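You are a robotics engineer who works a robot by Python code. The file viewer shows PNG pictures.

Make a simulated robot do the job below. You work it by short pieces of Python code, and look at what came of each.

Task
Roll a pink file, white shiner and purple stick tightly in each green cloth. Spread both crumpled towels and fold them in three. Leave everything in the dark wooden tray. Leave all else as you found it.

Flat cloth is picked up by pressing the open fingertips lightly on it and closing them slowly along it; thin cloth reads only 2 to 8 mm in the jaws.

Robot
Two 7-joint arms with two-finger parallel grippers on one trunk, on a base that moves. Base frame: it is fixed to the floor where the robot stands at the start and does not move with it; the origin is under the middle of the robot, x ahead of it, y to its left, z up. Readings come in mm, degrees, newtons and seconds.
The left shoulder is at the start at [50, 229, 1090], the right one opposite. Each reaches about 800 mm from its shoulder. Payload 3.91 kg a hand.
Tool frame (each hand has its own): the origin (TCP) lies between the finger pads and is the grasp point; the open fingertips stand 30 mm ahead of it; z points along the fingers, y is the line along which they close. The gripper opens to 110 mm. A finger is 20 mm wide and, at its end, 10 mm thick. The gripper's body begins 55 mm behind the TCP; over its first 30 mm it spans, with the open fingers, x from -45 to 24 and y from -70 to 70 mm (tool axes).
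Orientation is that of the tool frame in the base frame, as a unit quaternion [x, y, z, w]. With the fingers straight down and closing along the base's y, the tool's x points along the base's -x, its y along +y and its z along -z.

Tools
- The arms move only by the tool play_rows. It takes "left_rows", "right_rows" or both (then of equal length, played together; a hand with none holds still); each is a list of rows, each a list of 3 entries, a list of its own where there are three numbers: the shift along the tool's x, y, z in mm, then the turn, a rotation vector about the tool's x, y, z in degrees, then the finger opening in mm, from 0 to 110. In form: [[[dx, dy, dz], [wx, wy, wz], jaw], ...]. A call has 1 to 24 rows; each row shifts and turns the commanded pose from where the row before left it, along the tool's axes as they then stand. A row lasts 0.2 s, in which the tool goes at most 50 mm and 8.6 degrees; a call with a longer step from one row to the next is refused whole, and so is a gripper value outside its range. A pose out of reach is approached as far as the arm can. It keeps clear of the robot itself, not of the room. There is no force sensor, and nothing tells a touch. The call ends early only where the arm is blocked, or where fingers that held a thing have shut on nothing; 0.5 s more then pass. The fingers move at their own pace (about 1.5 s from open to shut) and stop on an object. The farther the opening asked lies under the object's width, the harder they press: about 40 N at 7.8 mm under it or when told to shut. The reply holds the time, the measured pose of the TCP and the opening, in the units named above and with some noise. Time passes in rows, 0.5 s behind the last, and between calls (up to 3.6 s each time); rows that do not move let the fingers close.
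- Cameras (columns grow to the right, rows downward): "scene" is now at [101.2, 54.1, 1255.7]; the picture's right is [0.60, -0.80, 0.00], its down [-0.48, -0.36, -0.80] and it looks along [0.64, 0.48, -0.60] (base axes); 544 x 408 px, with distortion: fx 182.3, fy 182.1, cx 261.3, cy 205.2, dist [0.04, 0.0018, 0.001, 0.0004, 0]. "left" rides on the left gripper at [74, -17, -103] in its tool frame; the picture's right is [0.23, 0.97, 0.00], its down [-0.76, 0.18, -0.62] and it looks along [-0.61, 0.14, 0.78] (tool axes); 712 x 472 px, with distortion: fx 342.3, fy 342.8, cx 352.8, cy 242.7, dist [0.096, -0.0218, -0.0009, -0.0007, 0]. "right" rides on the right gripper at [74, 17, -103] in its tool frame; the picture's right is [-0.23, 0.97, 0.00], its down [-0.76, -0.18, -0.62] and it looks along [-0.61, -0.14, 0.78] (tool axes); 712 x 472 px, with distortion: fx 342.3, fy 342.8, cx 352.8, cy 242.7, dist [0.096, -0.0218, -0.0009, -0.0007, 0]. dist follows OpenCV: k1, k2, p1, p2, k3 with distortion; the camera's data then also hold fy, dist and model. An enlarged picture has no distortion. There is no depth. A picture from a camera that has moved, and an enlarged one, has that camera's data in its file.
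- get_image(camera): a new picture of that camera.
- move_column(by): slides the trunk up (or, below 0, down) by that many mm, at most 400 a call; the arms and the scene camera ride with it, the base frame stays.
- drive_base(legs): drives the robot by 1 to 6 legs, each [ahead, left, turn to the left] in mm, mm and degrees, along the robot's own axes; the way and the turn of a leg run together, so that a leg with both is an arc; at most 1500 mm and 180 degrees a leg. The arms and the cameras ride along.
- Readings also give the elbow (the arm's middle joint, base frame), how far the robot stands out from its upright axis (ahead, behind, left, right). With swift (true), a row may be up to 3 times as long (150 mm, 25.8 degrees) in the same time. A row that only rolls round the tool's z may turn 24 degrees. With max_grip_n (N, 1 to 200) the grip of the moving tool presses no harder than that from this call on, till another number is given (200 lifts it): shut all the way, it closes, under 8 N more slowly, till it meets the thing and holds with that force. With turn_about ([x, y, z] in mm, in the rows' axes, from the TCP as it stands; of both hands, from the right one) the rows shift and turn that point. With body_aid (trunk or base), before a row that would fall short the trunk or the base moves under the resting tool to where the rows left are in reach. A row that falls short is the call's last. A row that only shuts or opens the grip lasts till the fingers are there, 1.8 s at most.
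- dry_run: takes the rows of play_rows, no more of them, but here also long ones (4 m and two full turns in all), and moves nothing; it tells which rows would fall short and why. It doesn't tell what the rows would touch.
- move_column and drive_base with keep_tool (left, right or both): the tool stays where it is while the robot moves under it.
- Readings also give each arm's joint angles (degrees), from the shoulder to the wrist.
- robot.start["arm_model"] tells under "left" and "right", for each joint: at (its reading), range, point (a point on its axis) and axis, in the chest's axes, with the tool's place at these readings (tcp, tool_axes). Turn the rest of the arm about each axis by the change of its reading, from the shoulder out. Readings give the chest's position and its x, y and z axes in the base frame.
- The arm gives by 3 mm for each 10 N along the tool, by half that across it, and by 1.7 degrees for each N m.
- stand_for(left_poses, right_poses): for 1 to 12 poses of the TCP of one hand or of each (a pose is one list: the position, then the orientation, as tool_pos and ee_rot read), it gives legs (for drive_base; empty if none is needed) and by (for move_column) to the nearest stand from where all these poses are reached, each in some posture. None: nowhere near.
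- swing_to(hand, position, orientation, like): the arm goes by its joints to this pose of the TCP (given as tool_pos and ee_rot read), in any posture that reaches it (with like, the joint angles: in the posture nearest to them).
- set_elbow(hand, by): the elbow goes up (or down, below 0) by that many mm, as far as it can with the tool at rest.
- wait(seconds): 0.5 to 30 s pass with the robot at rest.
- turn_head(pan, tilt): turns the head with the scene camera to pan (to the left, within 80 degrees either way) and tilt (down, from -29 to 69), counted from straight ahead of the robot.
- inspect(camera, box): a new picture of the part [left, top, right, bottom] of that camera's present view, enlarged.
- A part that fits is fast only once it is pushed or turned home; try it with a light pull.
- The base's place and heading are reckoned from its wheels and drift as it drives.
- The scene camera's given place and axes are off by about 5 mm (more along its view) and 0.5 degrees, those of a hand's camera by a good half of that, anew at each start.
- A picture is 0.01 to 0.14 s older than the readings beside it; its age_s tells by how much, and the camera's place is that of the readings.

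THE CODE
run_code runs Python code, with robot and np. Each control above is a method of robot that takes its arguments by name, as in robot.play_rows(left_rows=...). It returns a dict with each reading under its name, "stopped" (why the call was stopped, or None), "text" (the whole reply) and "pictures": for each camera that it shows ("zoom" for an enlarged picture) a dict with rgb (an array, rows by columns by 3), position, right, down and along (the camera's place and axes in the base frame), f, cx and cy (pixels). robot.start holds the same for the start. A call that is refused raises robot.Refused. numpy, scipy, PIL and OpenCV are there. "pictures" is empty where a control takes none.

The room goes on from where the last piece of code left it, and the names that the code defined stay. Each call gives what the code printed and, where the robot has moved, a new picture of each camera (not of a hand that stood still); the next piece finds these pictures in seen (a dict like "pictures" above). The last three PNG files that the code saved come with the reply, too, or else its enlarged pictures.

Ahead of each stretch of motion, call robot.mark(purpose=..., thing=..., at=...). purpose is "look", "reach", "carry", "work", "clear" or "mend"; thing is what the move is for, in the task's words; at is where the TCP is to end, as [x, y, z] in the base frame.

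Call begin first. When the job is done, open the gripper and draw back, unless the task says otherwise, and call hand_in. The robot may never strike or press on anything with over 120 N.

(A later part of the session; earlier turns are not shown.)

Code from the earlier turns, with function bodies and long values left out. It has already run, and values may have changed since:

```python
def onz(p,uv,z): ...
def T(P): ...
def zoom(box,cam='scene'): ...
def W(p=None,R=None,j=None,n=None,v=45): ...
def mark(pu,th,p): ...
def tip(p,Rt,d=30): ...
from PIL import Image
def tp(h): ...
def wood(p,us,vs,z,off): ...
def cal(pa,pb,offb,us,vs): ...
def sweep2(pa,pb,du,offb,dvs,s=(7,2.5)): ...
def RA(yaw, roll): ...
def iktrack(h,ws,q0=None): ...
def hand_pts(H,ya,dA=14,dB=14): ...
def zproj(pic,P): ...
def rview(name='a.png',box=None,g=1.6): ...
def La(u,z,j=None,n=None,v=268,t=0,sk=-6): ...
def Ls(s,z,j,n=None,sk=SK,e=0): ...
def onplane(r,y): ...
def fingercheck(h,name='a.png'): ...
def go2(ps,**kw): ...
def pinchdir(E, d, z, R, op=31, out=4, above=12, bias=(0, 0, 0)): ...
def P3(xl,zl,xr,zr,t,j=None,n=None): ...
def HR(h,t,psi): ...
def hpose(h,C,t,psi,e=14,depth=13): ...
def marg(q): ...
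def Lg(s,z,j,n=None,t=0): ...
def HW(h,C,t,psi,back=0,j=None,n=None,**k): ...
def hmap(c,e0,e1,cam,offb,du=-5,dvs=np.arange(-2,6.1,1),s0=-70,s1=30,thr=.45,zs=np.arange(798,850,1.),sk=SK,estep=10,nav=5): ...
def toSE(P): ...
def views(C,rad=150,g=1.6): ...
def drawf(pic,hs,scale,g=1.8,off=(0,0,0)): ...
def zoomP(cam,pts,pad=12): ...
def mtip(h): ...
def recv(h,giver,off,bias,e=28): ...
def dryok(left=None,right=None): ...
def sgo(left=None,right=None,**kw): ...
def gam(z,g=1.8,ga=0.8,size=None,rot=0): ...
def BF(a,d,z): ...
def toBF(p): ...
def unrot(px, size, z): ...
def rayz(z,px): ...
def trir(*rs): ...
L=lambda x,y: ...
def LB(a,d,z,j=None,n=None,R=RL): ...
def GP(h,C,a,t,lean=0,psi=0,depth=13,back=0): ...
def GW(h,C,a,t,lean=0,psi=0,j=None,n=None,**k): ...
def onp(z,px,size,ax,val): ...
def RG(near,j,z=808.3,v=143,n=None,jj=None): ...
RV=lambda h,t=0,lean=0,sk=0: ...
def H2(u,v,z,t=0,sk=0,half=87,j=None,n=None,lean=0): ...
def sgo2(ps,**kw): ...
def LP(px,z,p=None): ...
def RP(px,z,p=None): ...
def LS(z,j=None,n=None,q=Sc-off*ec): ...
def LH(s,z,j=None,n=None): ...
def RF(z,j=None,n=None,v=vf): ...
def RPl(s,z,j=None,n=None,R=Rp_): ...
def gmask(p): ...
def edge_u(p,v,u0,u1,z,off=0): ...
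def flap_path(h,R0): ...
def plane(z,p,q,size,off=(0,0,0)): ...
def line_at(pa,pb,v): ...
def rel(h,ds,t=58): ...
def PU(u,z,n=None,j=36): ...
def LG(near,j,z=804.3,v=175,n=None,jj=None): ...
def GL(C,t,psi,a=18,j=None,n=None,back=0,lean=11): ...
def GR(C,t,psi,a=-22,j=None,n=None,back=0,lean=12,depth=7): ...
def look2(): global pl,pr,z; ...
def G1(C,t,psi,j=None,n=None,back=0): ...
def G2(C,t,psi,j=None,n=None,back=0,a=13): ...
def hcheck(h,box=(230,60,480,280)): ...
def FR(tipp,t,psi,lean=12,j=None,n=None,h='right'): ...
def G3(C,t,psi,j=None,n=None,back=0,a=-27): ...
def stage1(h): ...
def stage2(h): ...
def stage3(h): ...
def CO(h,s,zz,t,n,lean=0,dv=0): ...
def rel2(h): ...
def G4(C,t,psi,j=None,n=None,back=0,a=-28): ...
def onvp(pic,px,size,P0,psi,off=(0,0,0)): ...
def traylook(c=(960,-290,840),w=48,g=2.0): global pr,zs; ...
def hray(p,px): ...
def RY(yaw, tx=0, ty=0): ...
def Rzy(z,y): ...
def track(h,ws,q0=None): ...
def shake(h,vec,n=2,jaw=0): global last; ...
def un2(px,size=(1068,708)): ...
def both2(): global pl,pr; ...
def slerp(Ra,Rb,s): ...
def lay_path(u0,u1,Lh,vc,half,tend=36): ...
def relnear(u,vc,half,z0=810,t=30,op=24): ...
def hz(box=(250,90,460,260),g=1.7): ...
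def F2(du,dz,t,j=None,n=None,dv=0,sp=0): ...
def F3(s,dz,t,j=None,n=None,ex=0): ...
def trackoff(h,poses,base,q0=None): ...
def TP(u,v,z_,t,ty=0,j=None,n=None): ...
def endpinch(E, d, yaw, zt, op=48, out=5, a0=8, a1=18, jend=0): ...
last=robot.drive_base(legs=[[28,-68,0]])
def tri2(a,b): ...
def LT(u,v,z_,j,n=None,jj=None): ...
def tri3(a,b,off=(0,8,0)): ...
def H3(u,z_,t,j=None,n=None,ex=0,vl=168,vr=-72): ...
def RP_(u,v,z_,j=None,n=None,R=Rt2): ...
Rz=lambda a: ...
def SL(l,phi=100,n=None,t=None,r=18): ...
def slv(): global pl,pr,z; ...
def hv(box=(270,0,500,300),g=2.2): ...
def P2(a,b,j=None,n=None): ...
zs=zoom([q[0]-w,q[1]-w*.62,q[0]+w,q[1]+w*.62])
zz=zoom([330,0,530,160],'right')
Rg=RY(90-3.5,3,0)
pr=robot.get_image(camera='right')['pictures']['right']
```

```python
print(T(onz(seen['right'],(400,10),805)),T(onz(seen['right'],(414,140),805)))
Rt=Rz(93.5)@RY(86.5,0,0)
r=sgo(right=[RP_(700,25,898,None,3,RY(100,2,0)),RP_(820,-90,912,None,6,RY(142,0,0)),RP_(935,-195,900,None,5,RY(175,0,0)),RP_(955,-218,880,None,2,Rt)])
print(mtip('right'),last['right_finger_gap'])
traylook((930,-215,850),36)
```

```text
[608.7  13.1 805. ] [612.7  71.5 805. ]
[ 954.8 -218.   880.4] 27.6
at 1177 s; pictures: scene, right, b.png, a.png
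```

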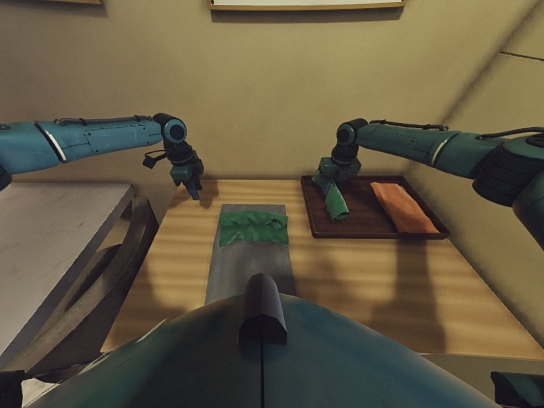

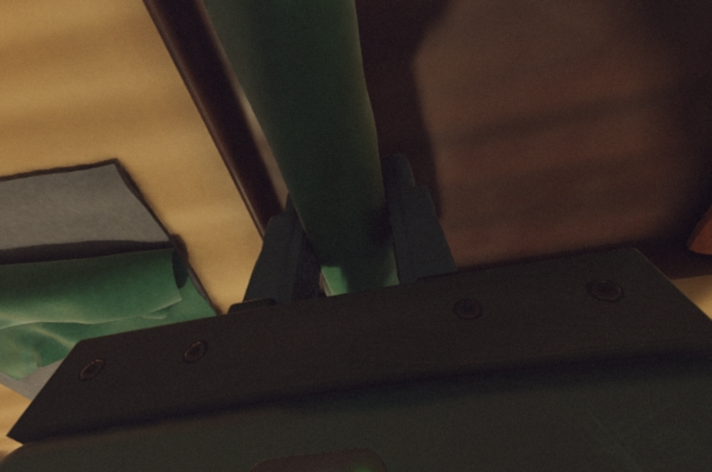

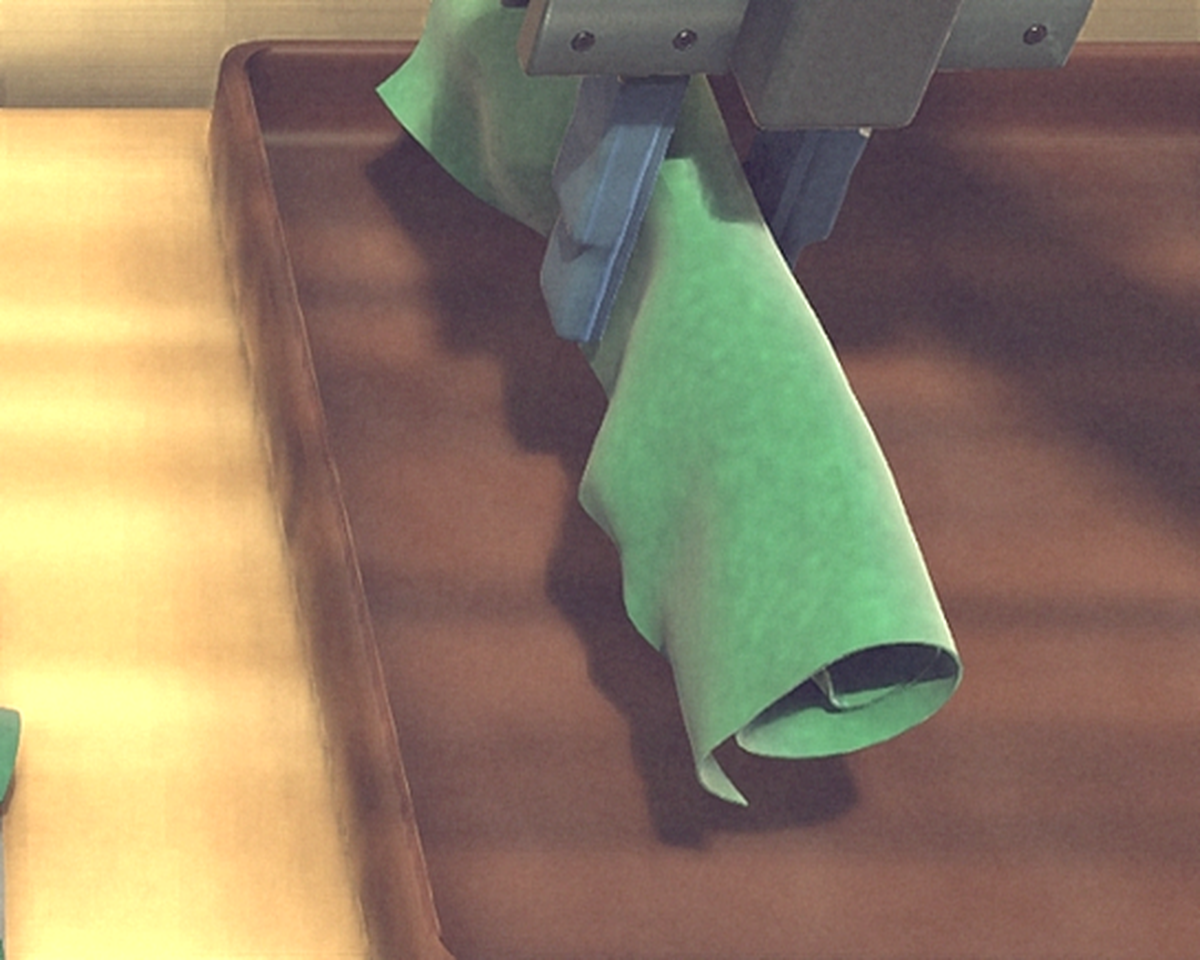

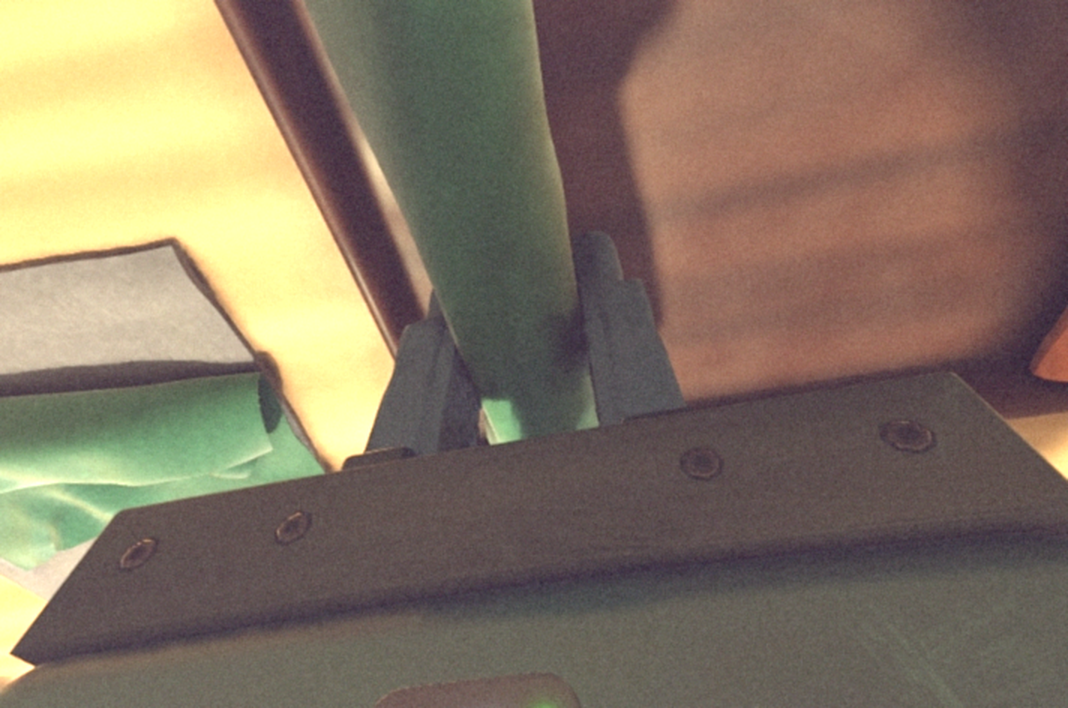

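```python
r=sgo(right=[RP_(956,-255,866,None,2,Rt),RP_(956,-268,848,None,2,Rt),RP_(956,-255,835,None,1,Rt),RP_(956,-238,827,None,1,Rt),RP_(956,-222,821,None,1,Rt),RP_(956,-208,817,None,1,Rt)])
print(mtip('right'),last['right_finger_gap'])
traylook((940,-215,830),34)
```

```text
[ 955.9 -208.3  817.5] 27.6
at 1179 s; pictures: scene, right, b.png, a.png
```

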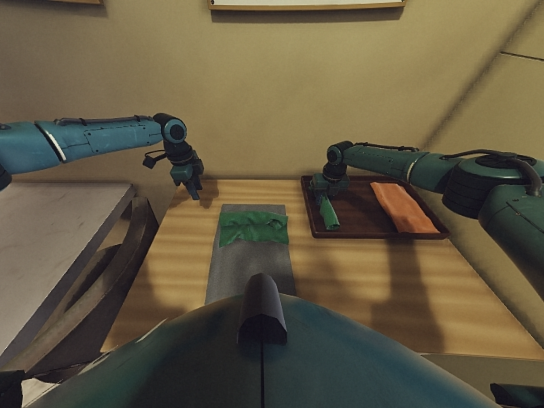

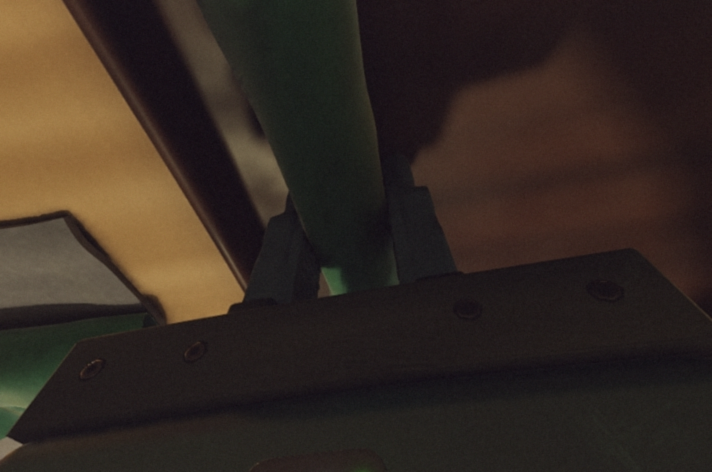

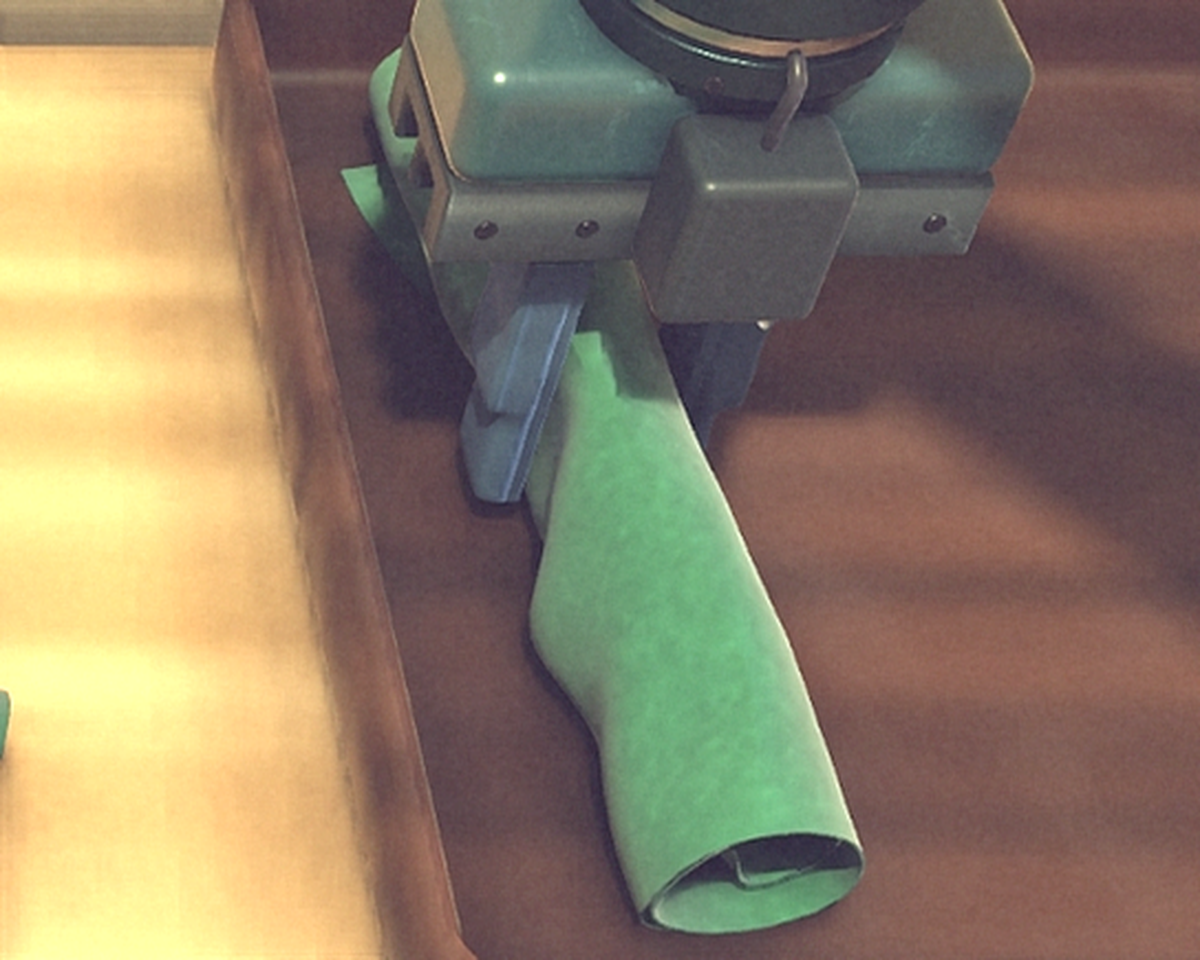

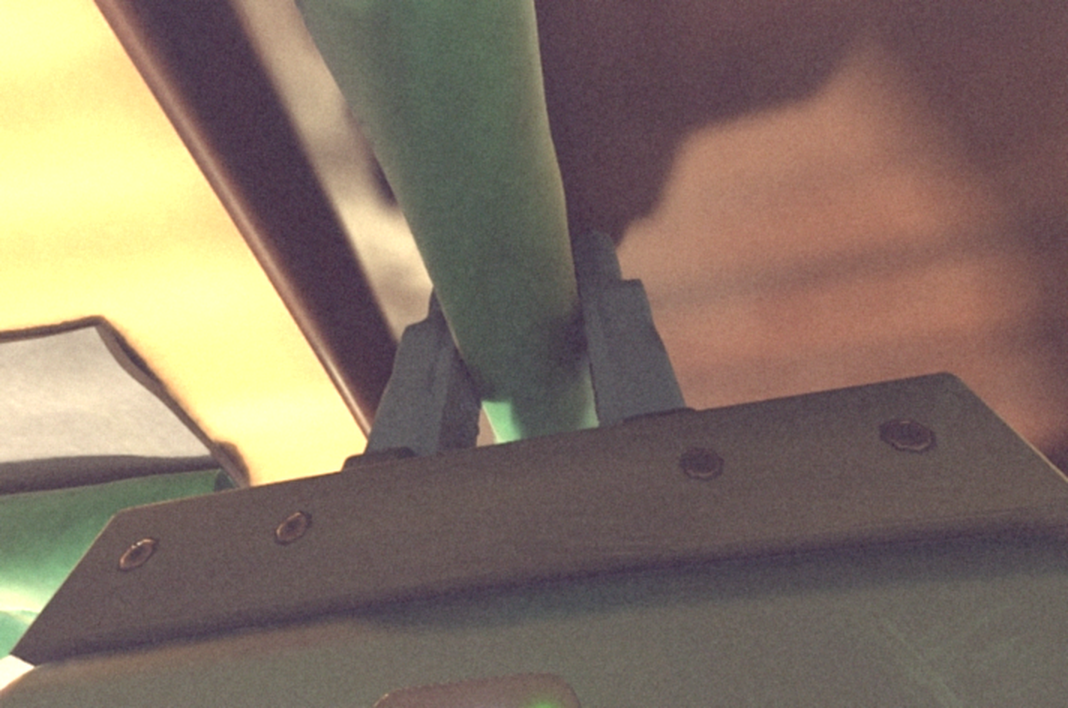

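```python
print(onp(zs,(340,170),(1200,960),2,810),onp(zs,(460,930),(1200,960),2,838),onp(zs,(740,930),(1200,960),2,810))
r=sgo(right=[RP_(956,-200,813,None,1,Rt),RP_(956,-193,811,None,2,Rt)])
mark('clear','green cloth roll 1',(940,-150,900))
r=sgo(right=[RP_(956,-192,811,35,2,Rt),RP_(956,-193,811.5,43,2,Rt),RP_(956,-197,812,52,2,Rt),RP_(956,-201,814,61,2,Rt),RP_(956,-200,830,63,2,Rt),RP_(956,-198,865,63,2,Rt),RP_(940,-160,905,50,3,RY(160,0,0))])
print(mtip('right'),last['right_finger_gap'])
traylook((940,-215,830),34)
```

```text
[1062.1 -179.   810. ] [ 821.3 -152.1  838. ] [ 839.4 -220.8  810. ]
[ 940.2 -160.1  905.3] 52.5
at 1184 s; pictures: scene, right, b.png, a.png
```

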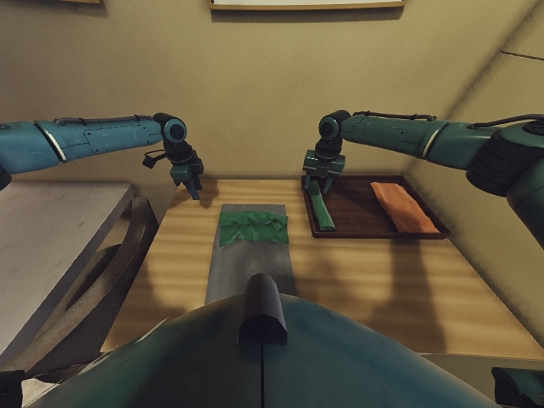

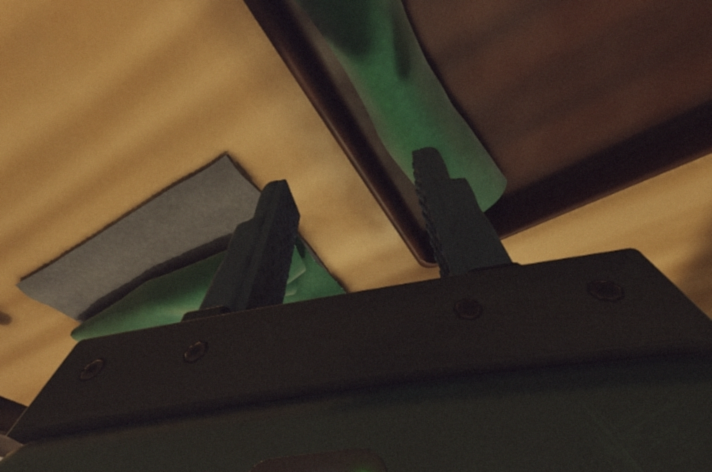

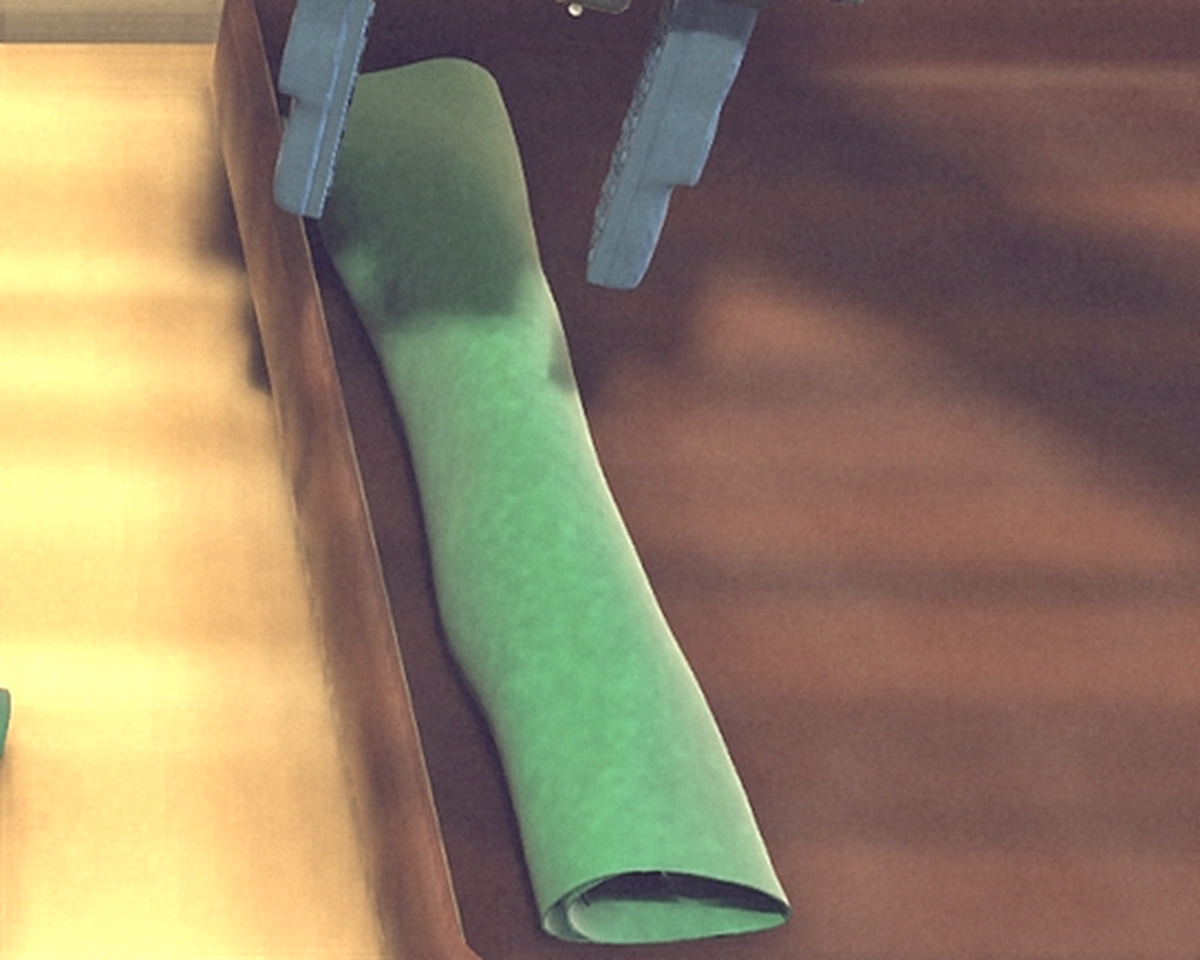

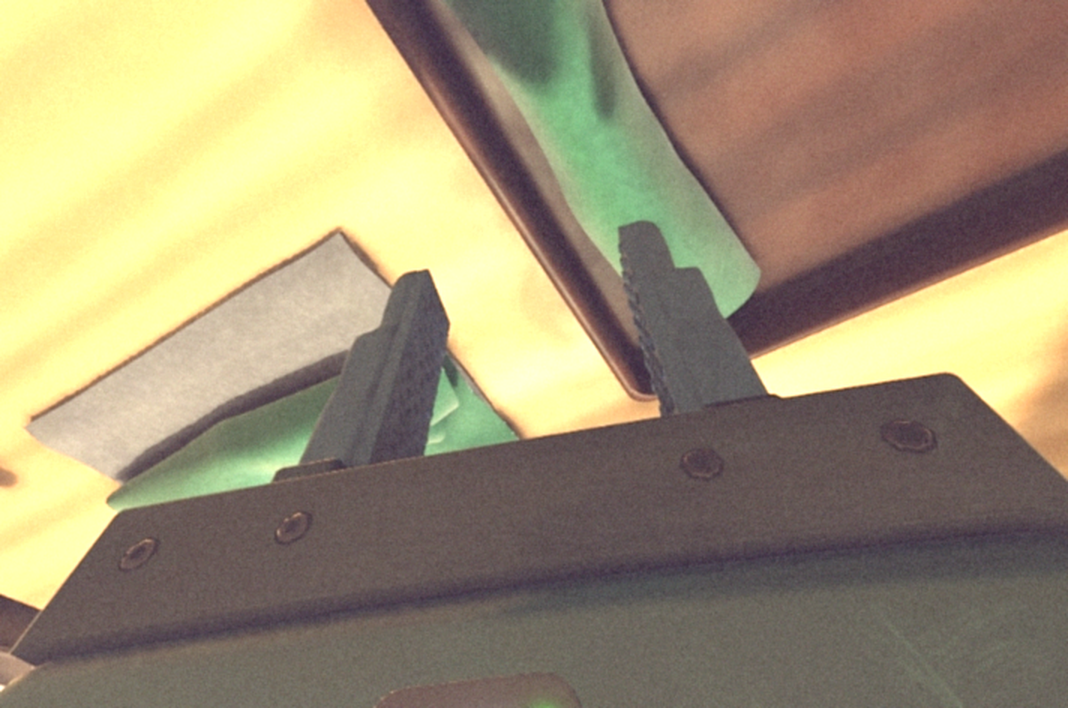

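```python
print(T(onz(pr,(340/1.5,231/1.5),806)),T(onz(pr,(27/1.5,428/1.5),806)))
a=RV('left',-3,0,0);b=RV('right',-3,0,0)
mark('reach','grey towel far corners',(952,-55,803))
r=sgo2([(W(tip((950,200,885),a),a,37,n=4),W(tip((948,-95,885),RY(120,-2,0)),RY(120,-2,0),40,n=5)),(W(tip((960,162,852),a),a,37,n=4),W(tip((950,-56,855),b),b,37,n=4))],max_grip_n=15)
pl=robot.get_image(camera='left')['pictures']['left'];pr=robot.get_image(camera='right')['pictures']['right']
Image.fromarray(np.hstack([np.array(gam(p,2.0,0.75,size=(712,472))) for p in(pl,pr)])).save('a.png')
traylook((960,-200,830),34);Image.fromarray(np.hstack([np.array(gam(p,2.0,0.75,size=(712,472))) for p in(pl,pr)])).save('a.png')
```

```text
[964.6 -69.7 806. ] [971.4 175.5 806. ]
at 1187 s; pictures: scene, right, left, b.png, a.png
```

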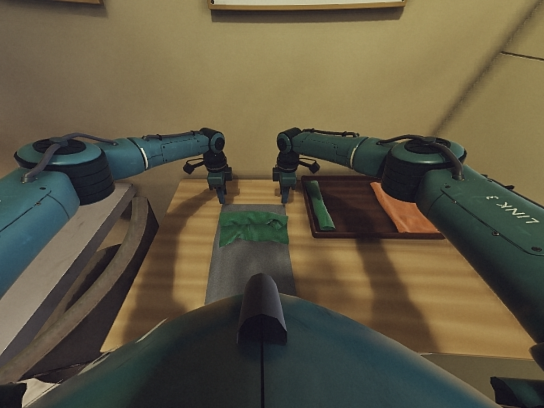

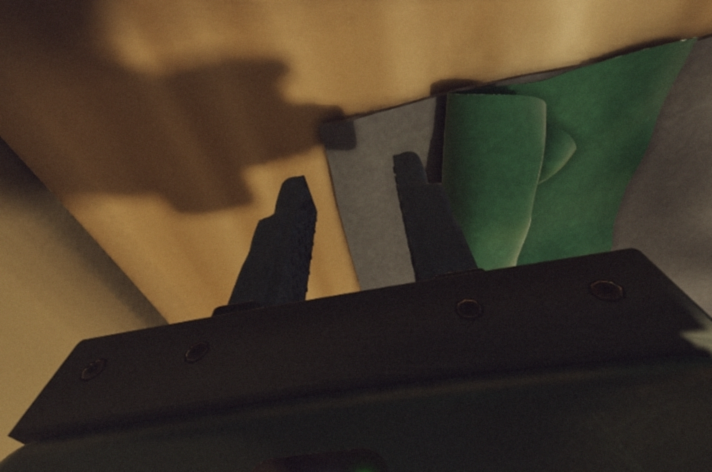

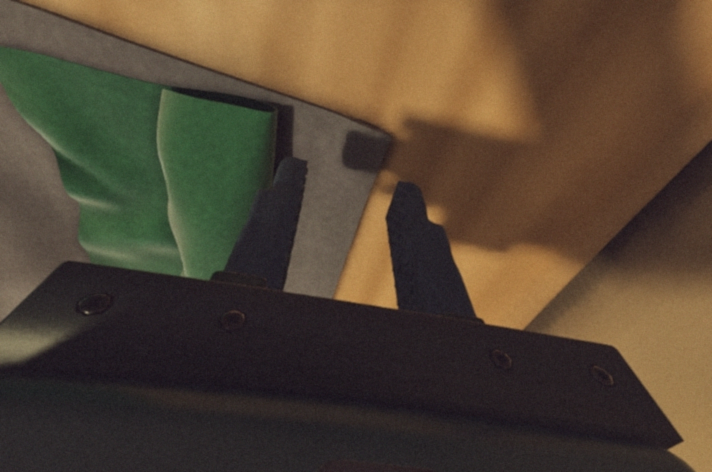

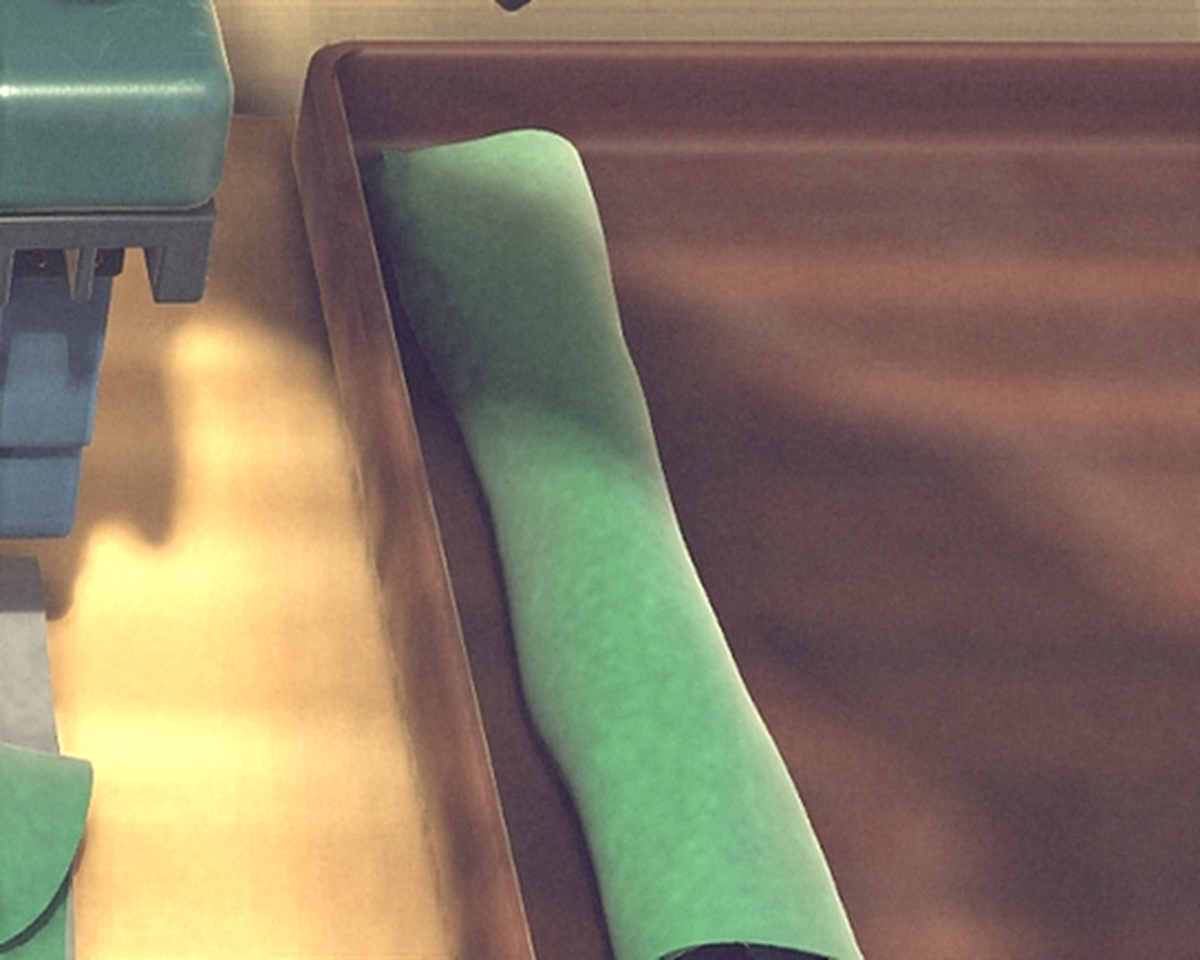

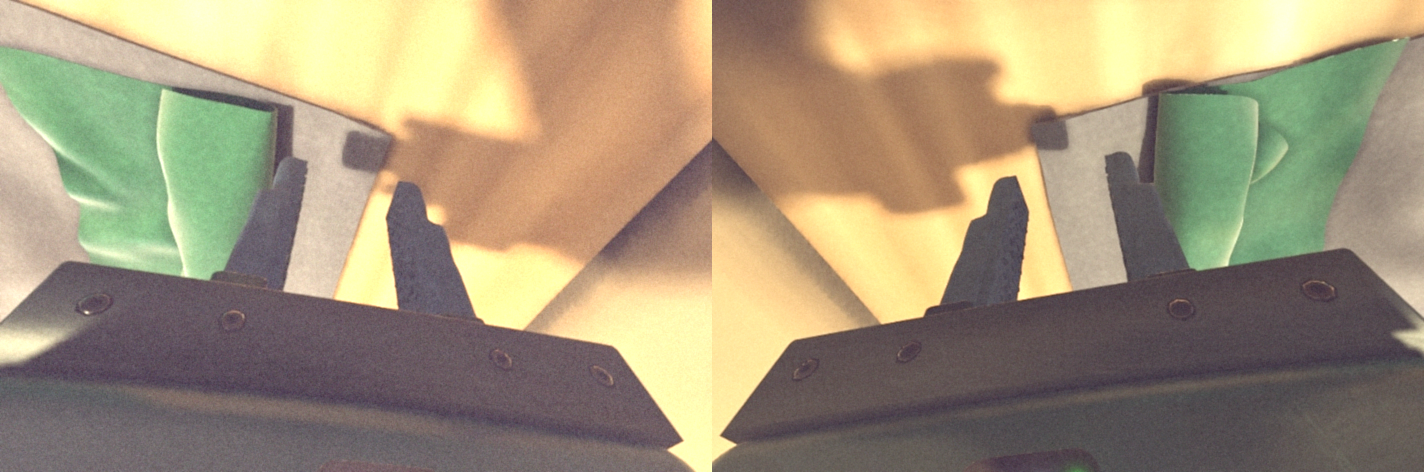

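```python
CL=T(onz(pl,(393,135),803));CR=T(onz(pr,(321,124),807));print(CL,CR,T(onz(pl,(274,130),815)),T(onz(pr,(445,140),819)))
wl=pinchdir((CL[0],CL[1]-14),(1,0),798.6,a,op=35,above=14);wr=pinchdir((CR[0]+0.5,CR[1]+14),(1,0),802.2,b,op=35,above=14)
r=sgo(left=wl,right=wr,max_grip_n=15)
print(mtip('left'),mtip('right'),last['left_finger_gap'],last['right_finger_gap'])
pL0=tp('left');pR0=tp('right');slv();hv()
```

```text
[976.5 174.6 803. ] [961.  -70.9 807. ] [917.  166.1 815. ] [900.9 -51.4 819. ]
[947.1 161.  801.2] [933.6 -56.8 804.5] 4.2 4.7
at 1190 s; pictures: scene, right, left, b.png, a.png
```

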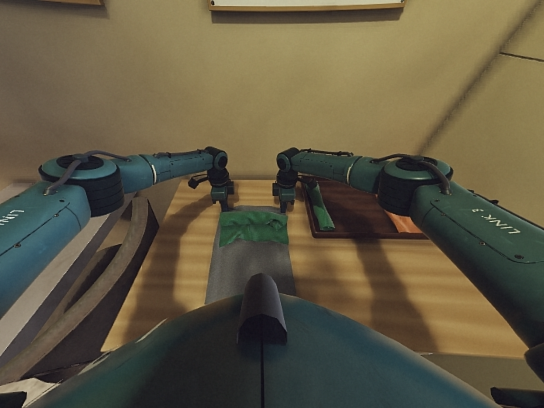

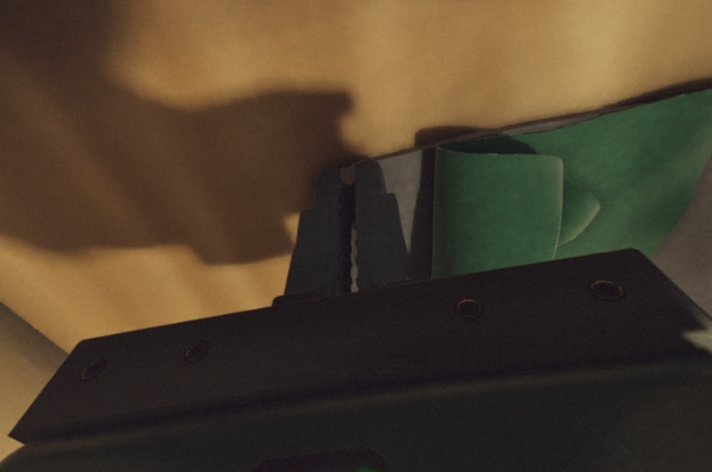

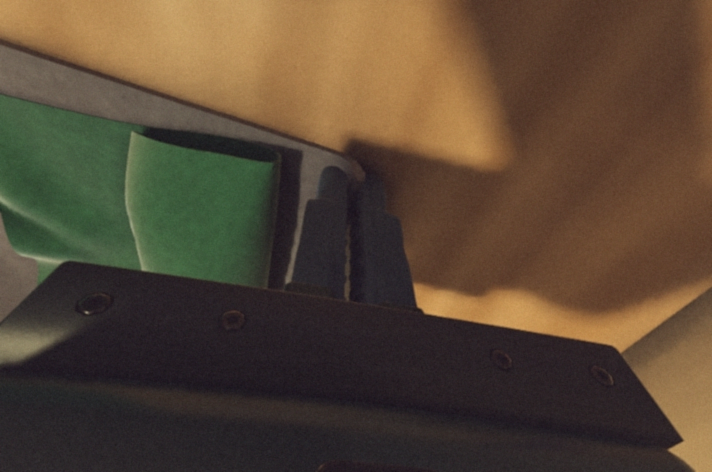

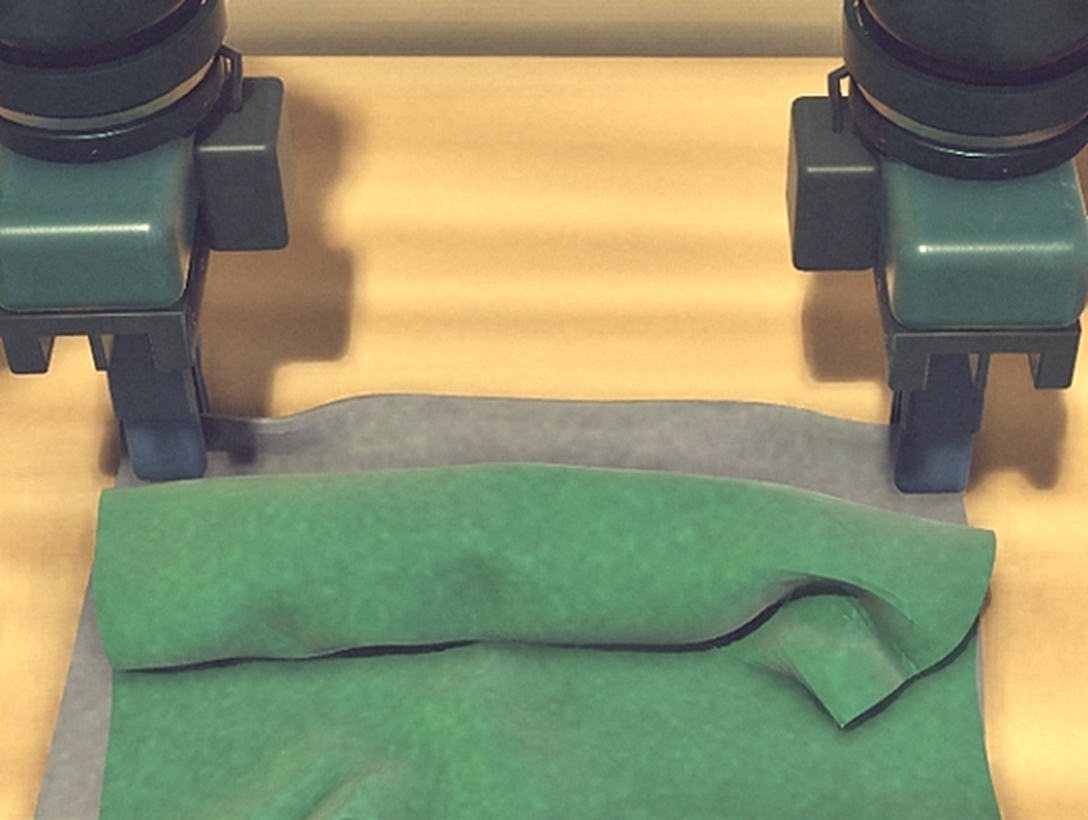

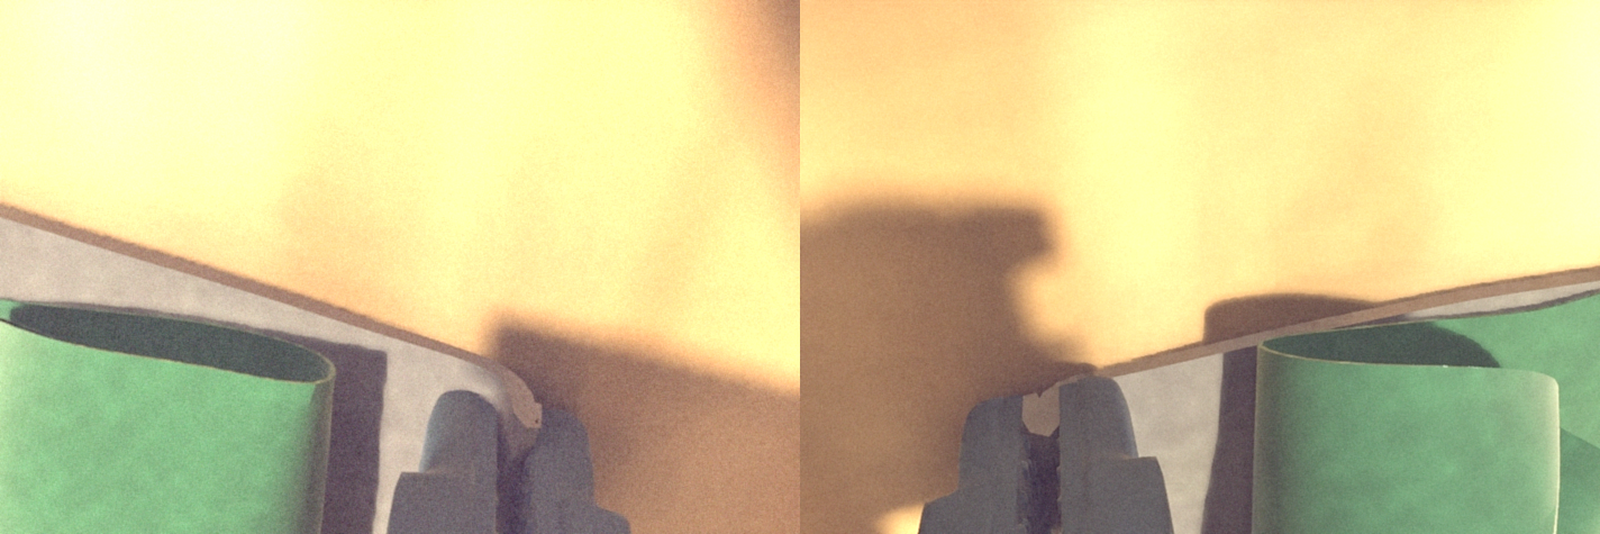

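```python
mark('work','green cloth roll 2',SL(120,102,3,8)[1]['p'])
r=sgo2([SL(20,60,2,-2),SL(45,75,2,0),SL(70,90,3,3),SL(95,100,3,6)])
print(mtip('left'),mtip('right'),last['left_finger_gap'],last['right_finger_gap'])
slv();hv()
```

```text
[833.9 160.5 902.9] [819.6 -57.4 906.8] 4.4 4.7
at 1193 s; pictures: scene, right, left, b.png, a.png
```

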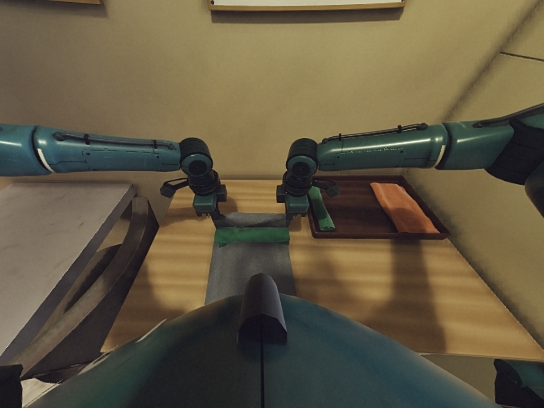

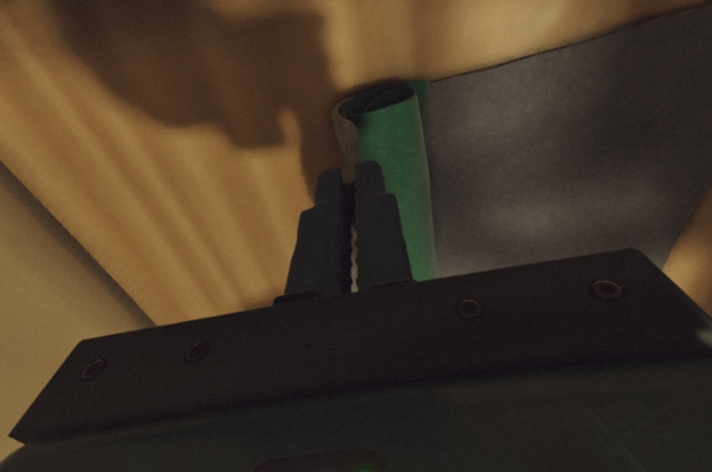

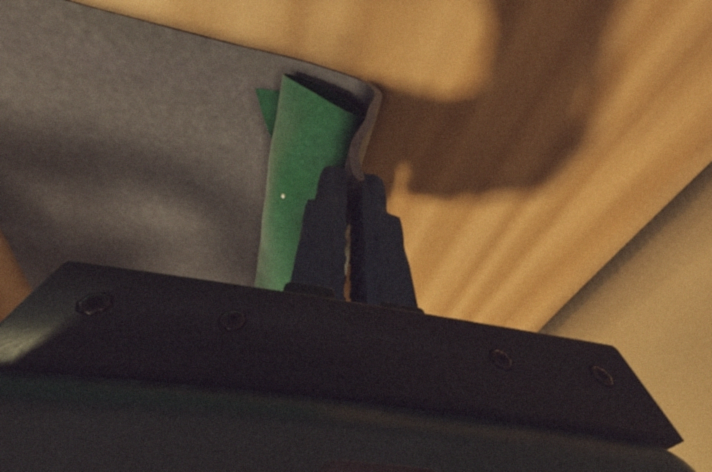

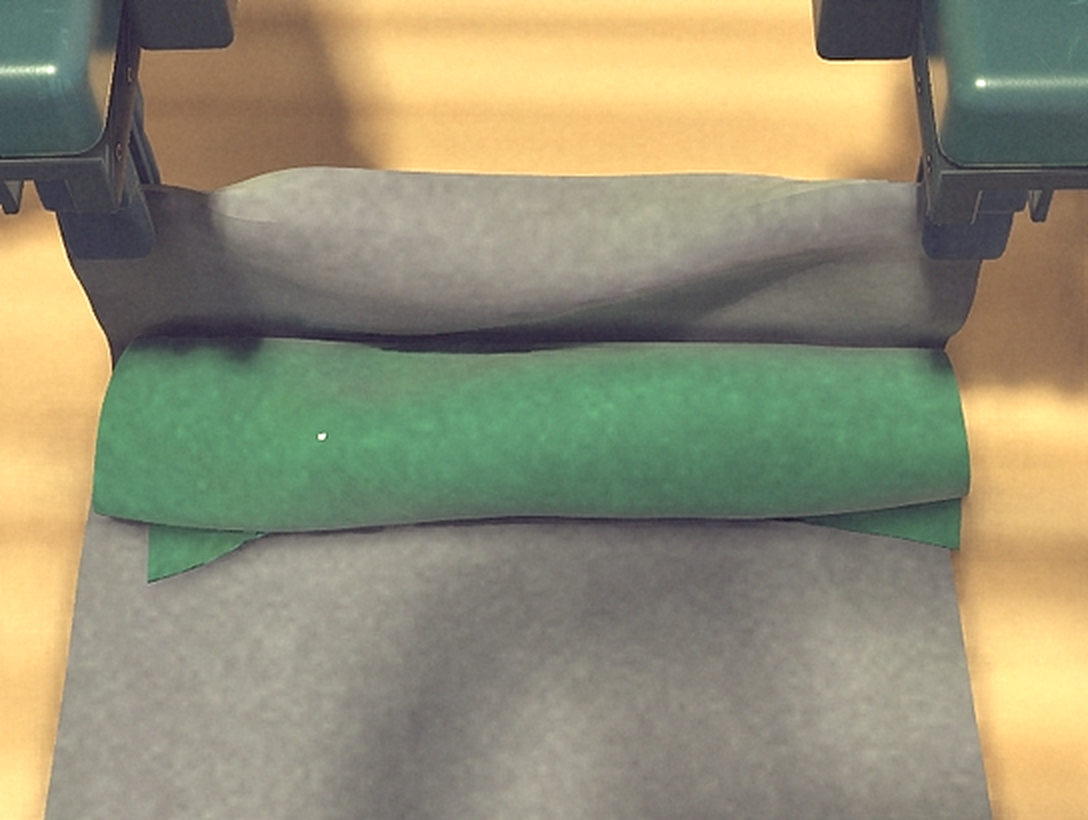

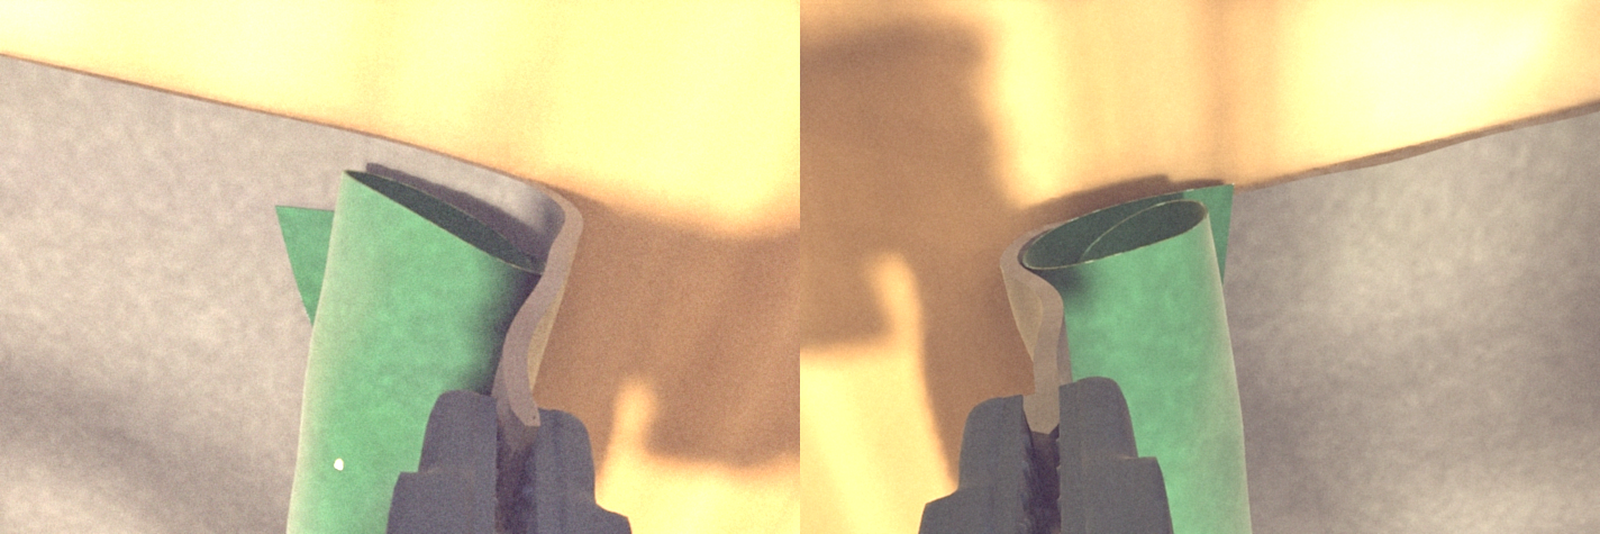

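```python
r=sgo2([SL(120,102,3,8),SL(145,100,3,5)])
print(mtip('left'),mtip('right'),last['left_finger_gap'],last['right_finger_gap'])
slv();hv()
```

```text
[775.4 159.8 952.9] [760.6 -57.5 956. ] 4.4 4.7
at 1195 s; pictures: scene, right, left, b.png, a.png
```

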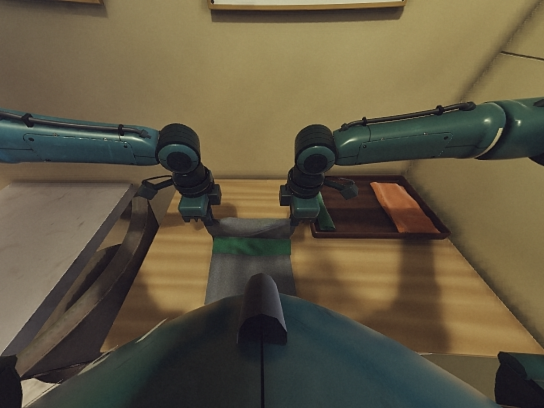

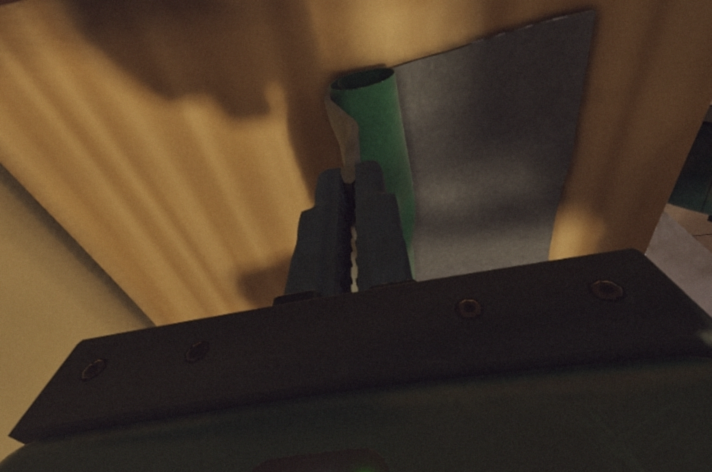

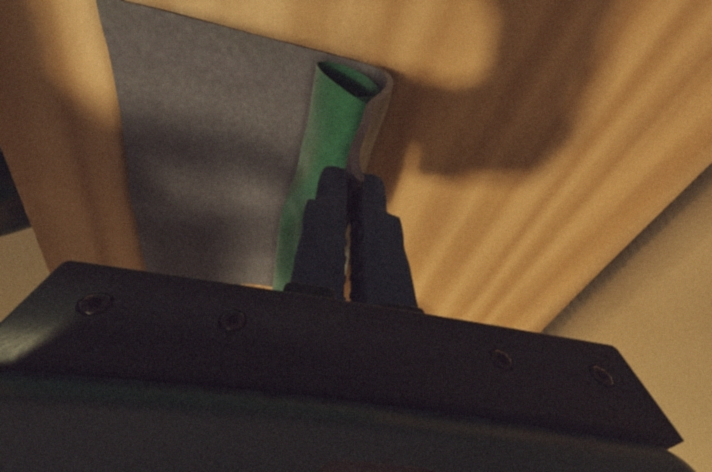

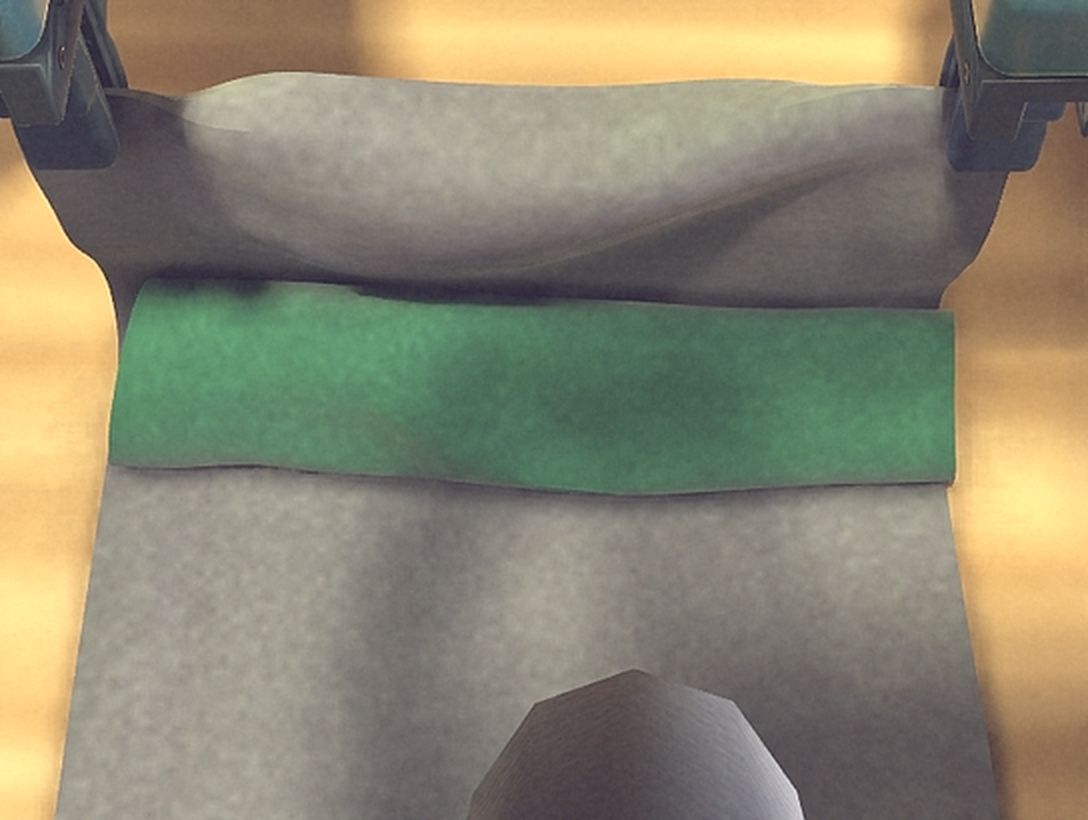

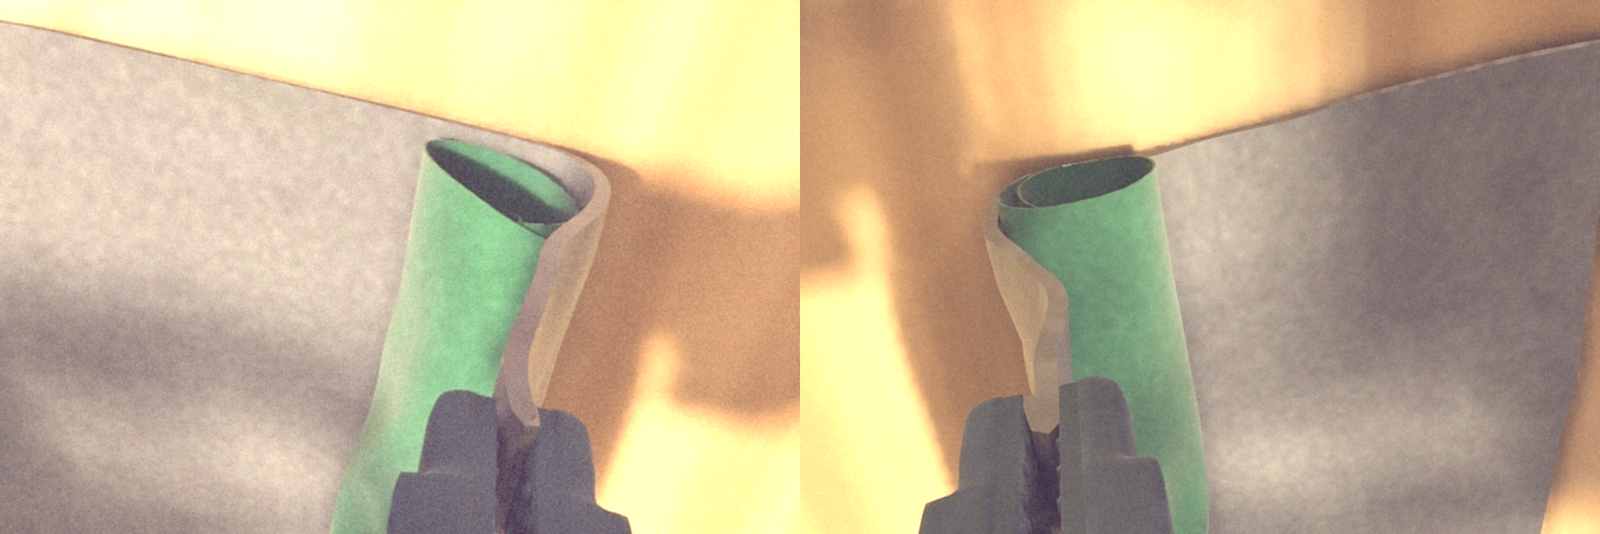

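```python
r=sgo2([SL(170,98,3,2),SL(195,97,3,0)])
print(mtip('left'),mtip('right'),last['left_finger_gap'],last['right_finger_gap'])
slv();hv()
```

```text
[ 727.7  159.2 1002.8] [ 713.   -57.6 1005.2] 4.4 4.7
at 1198 s; pictures: scene, right, left, b.png, a.png
```

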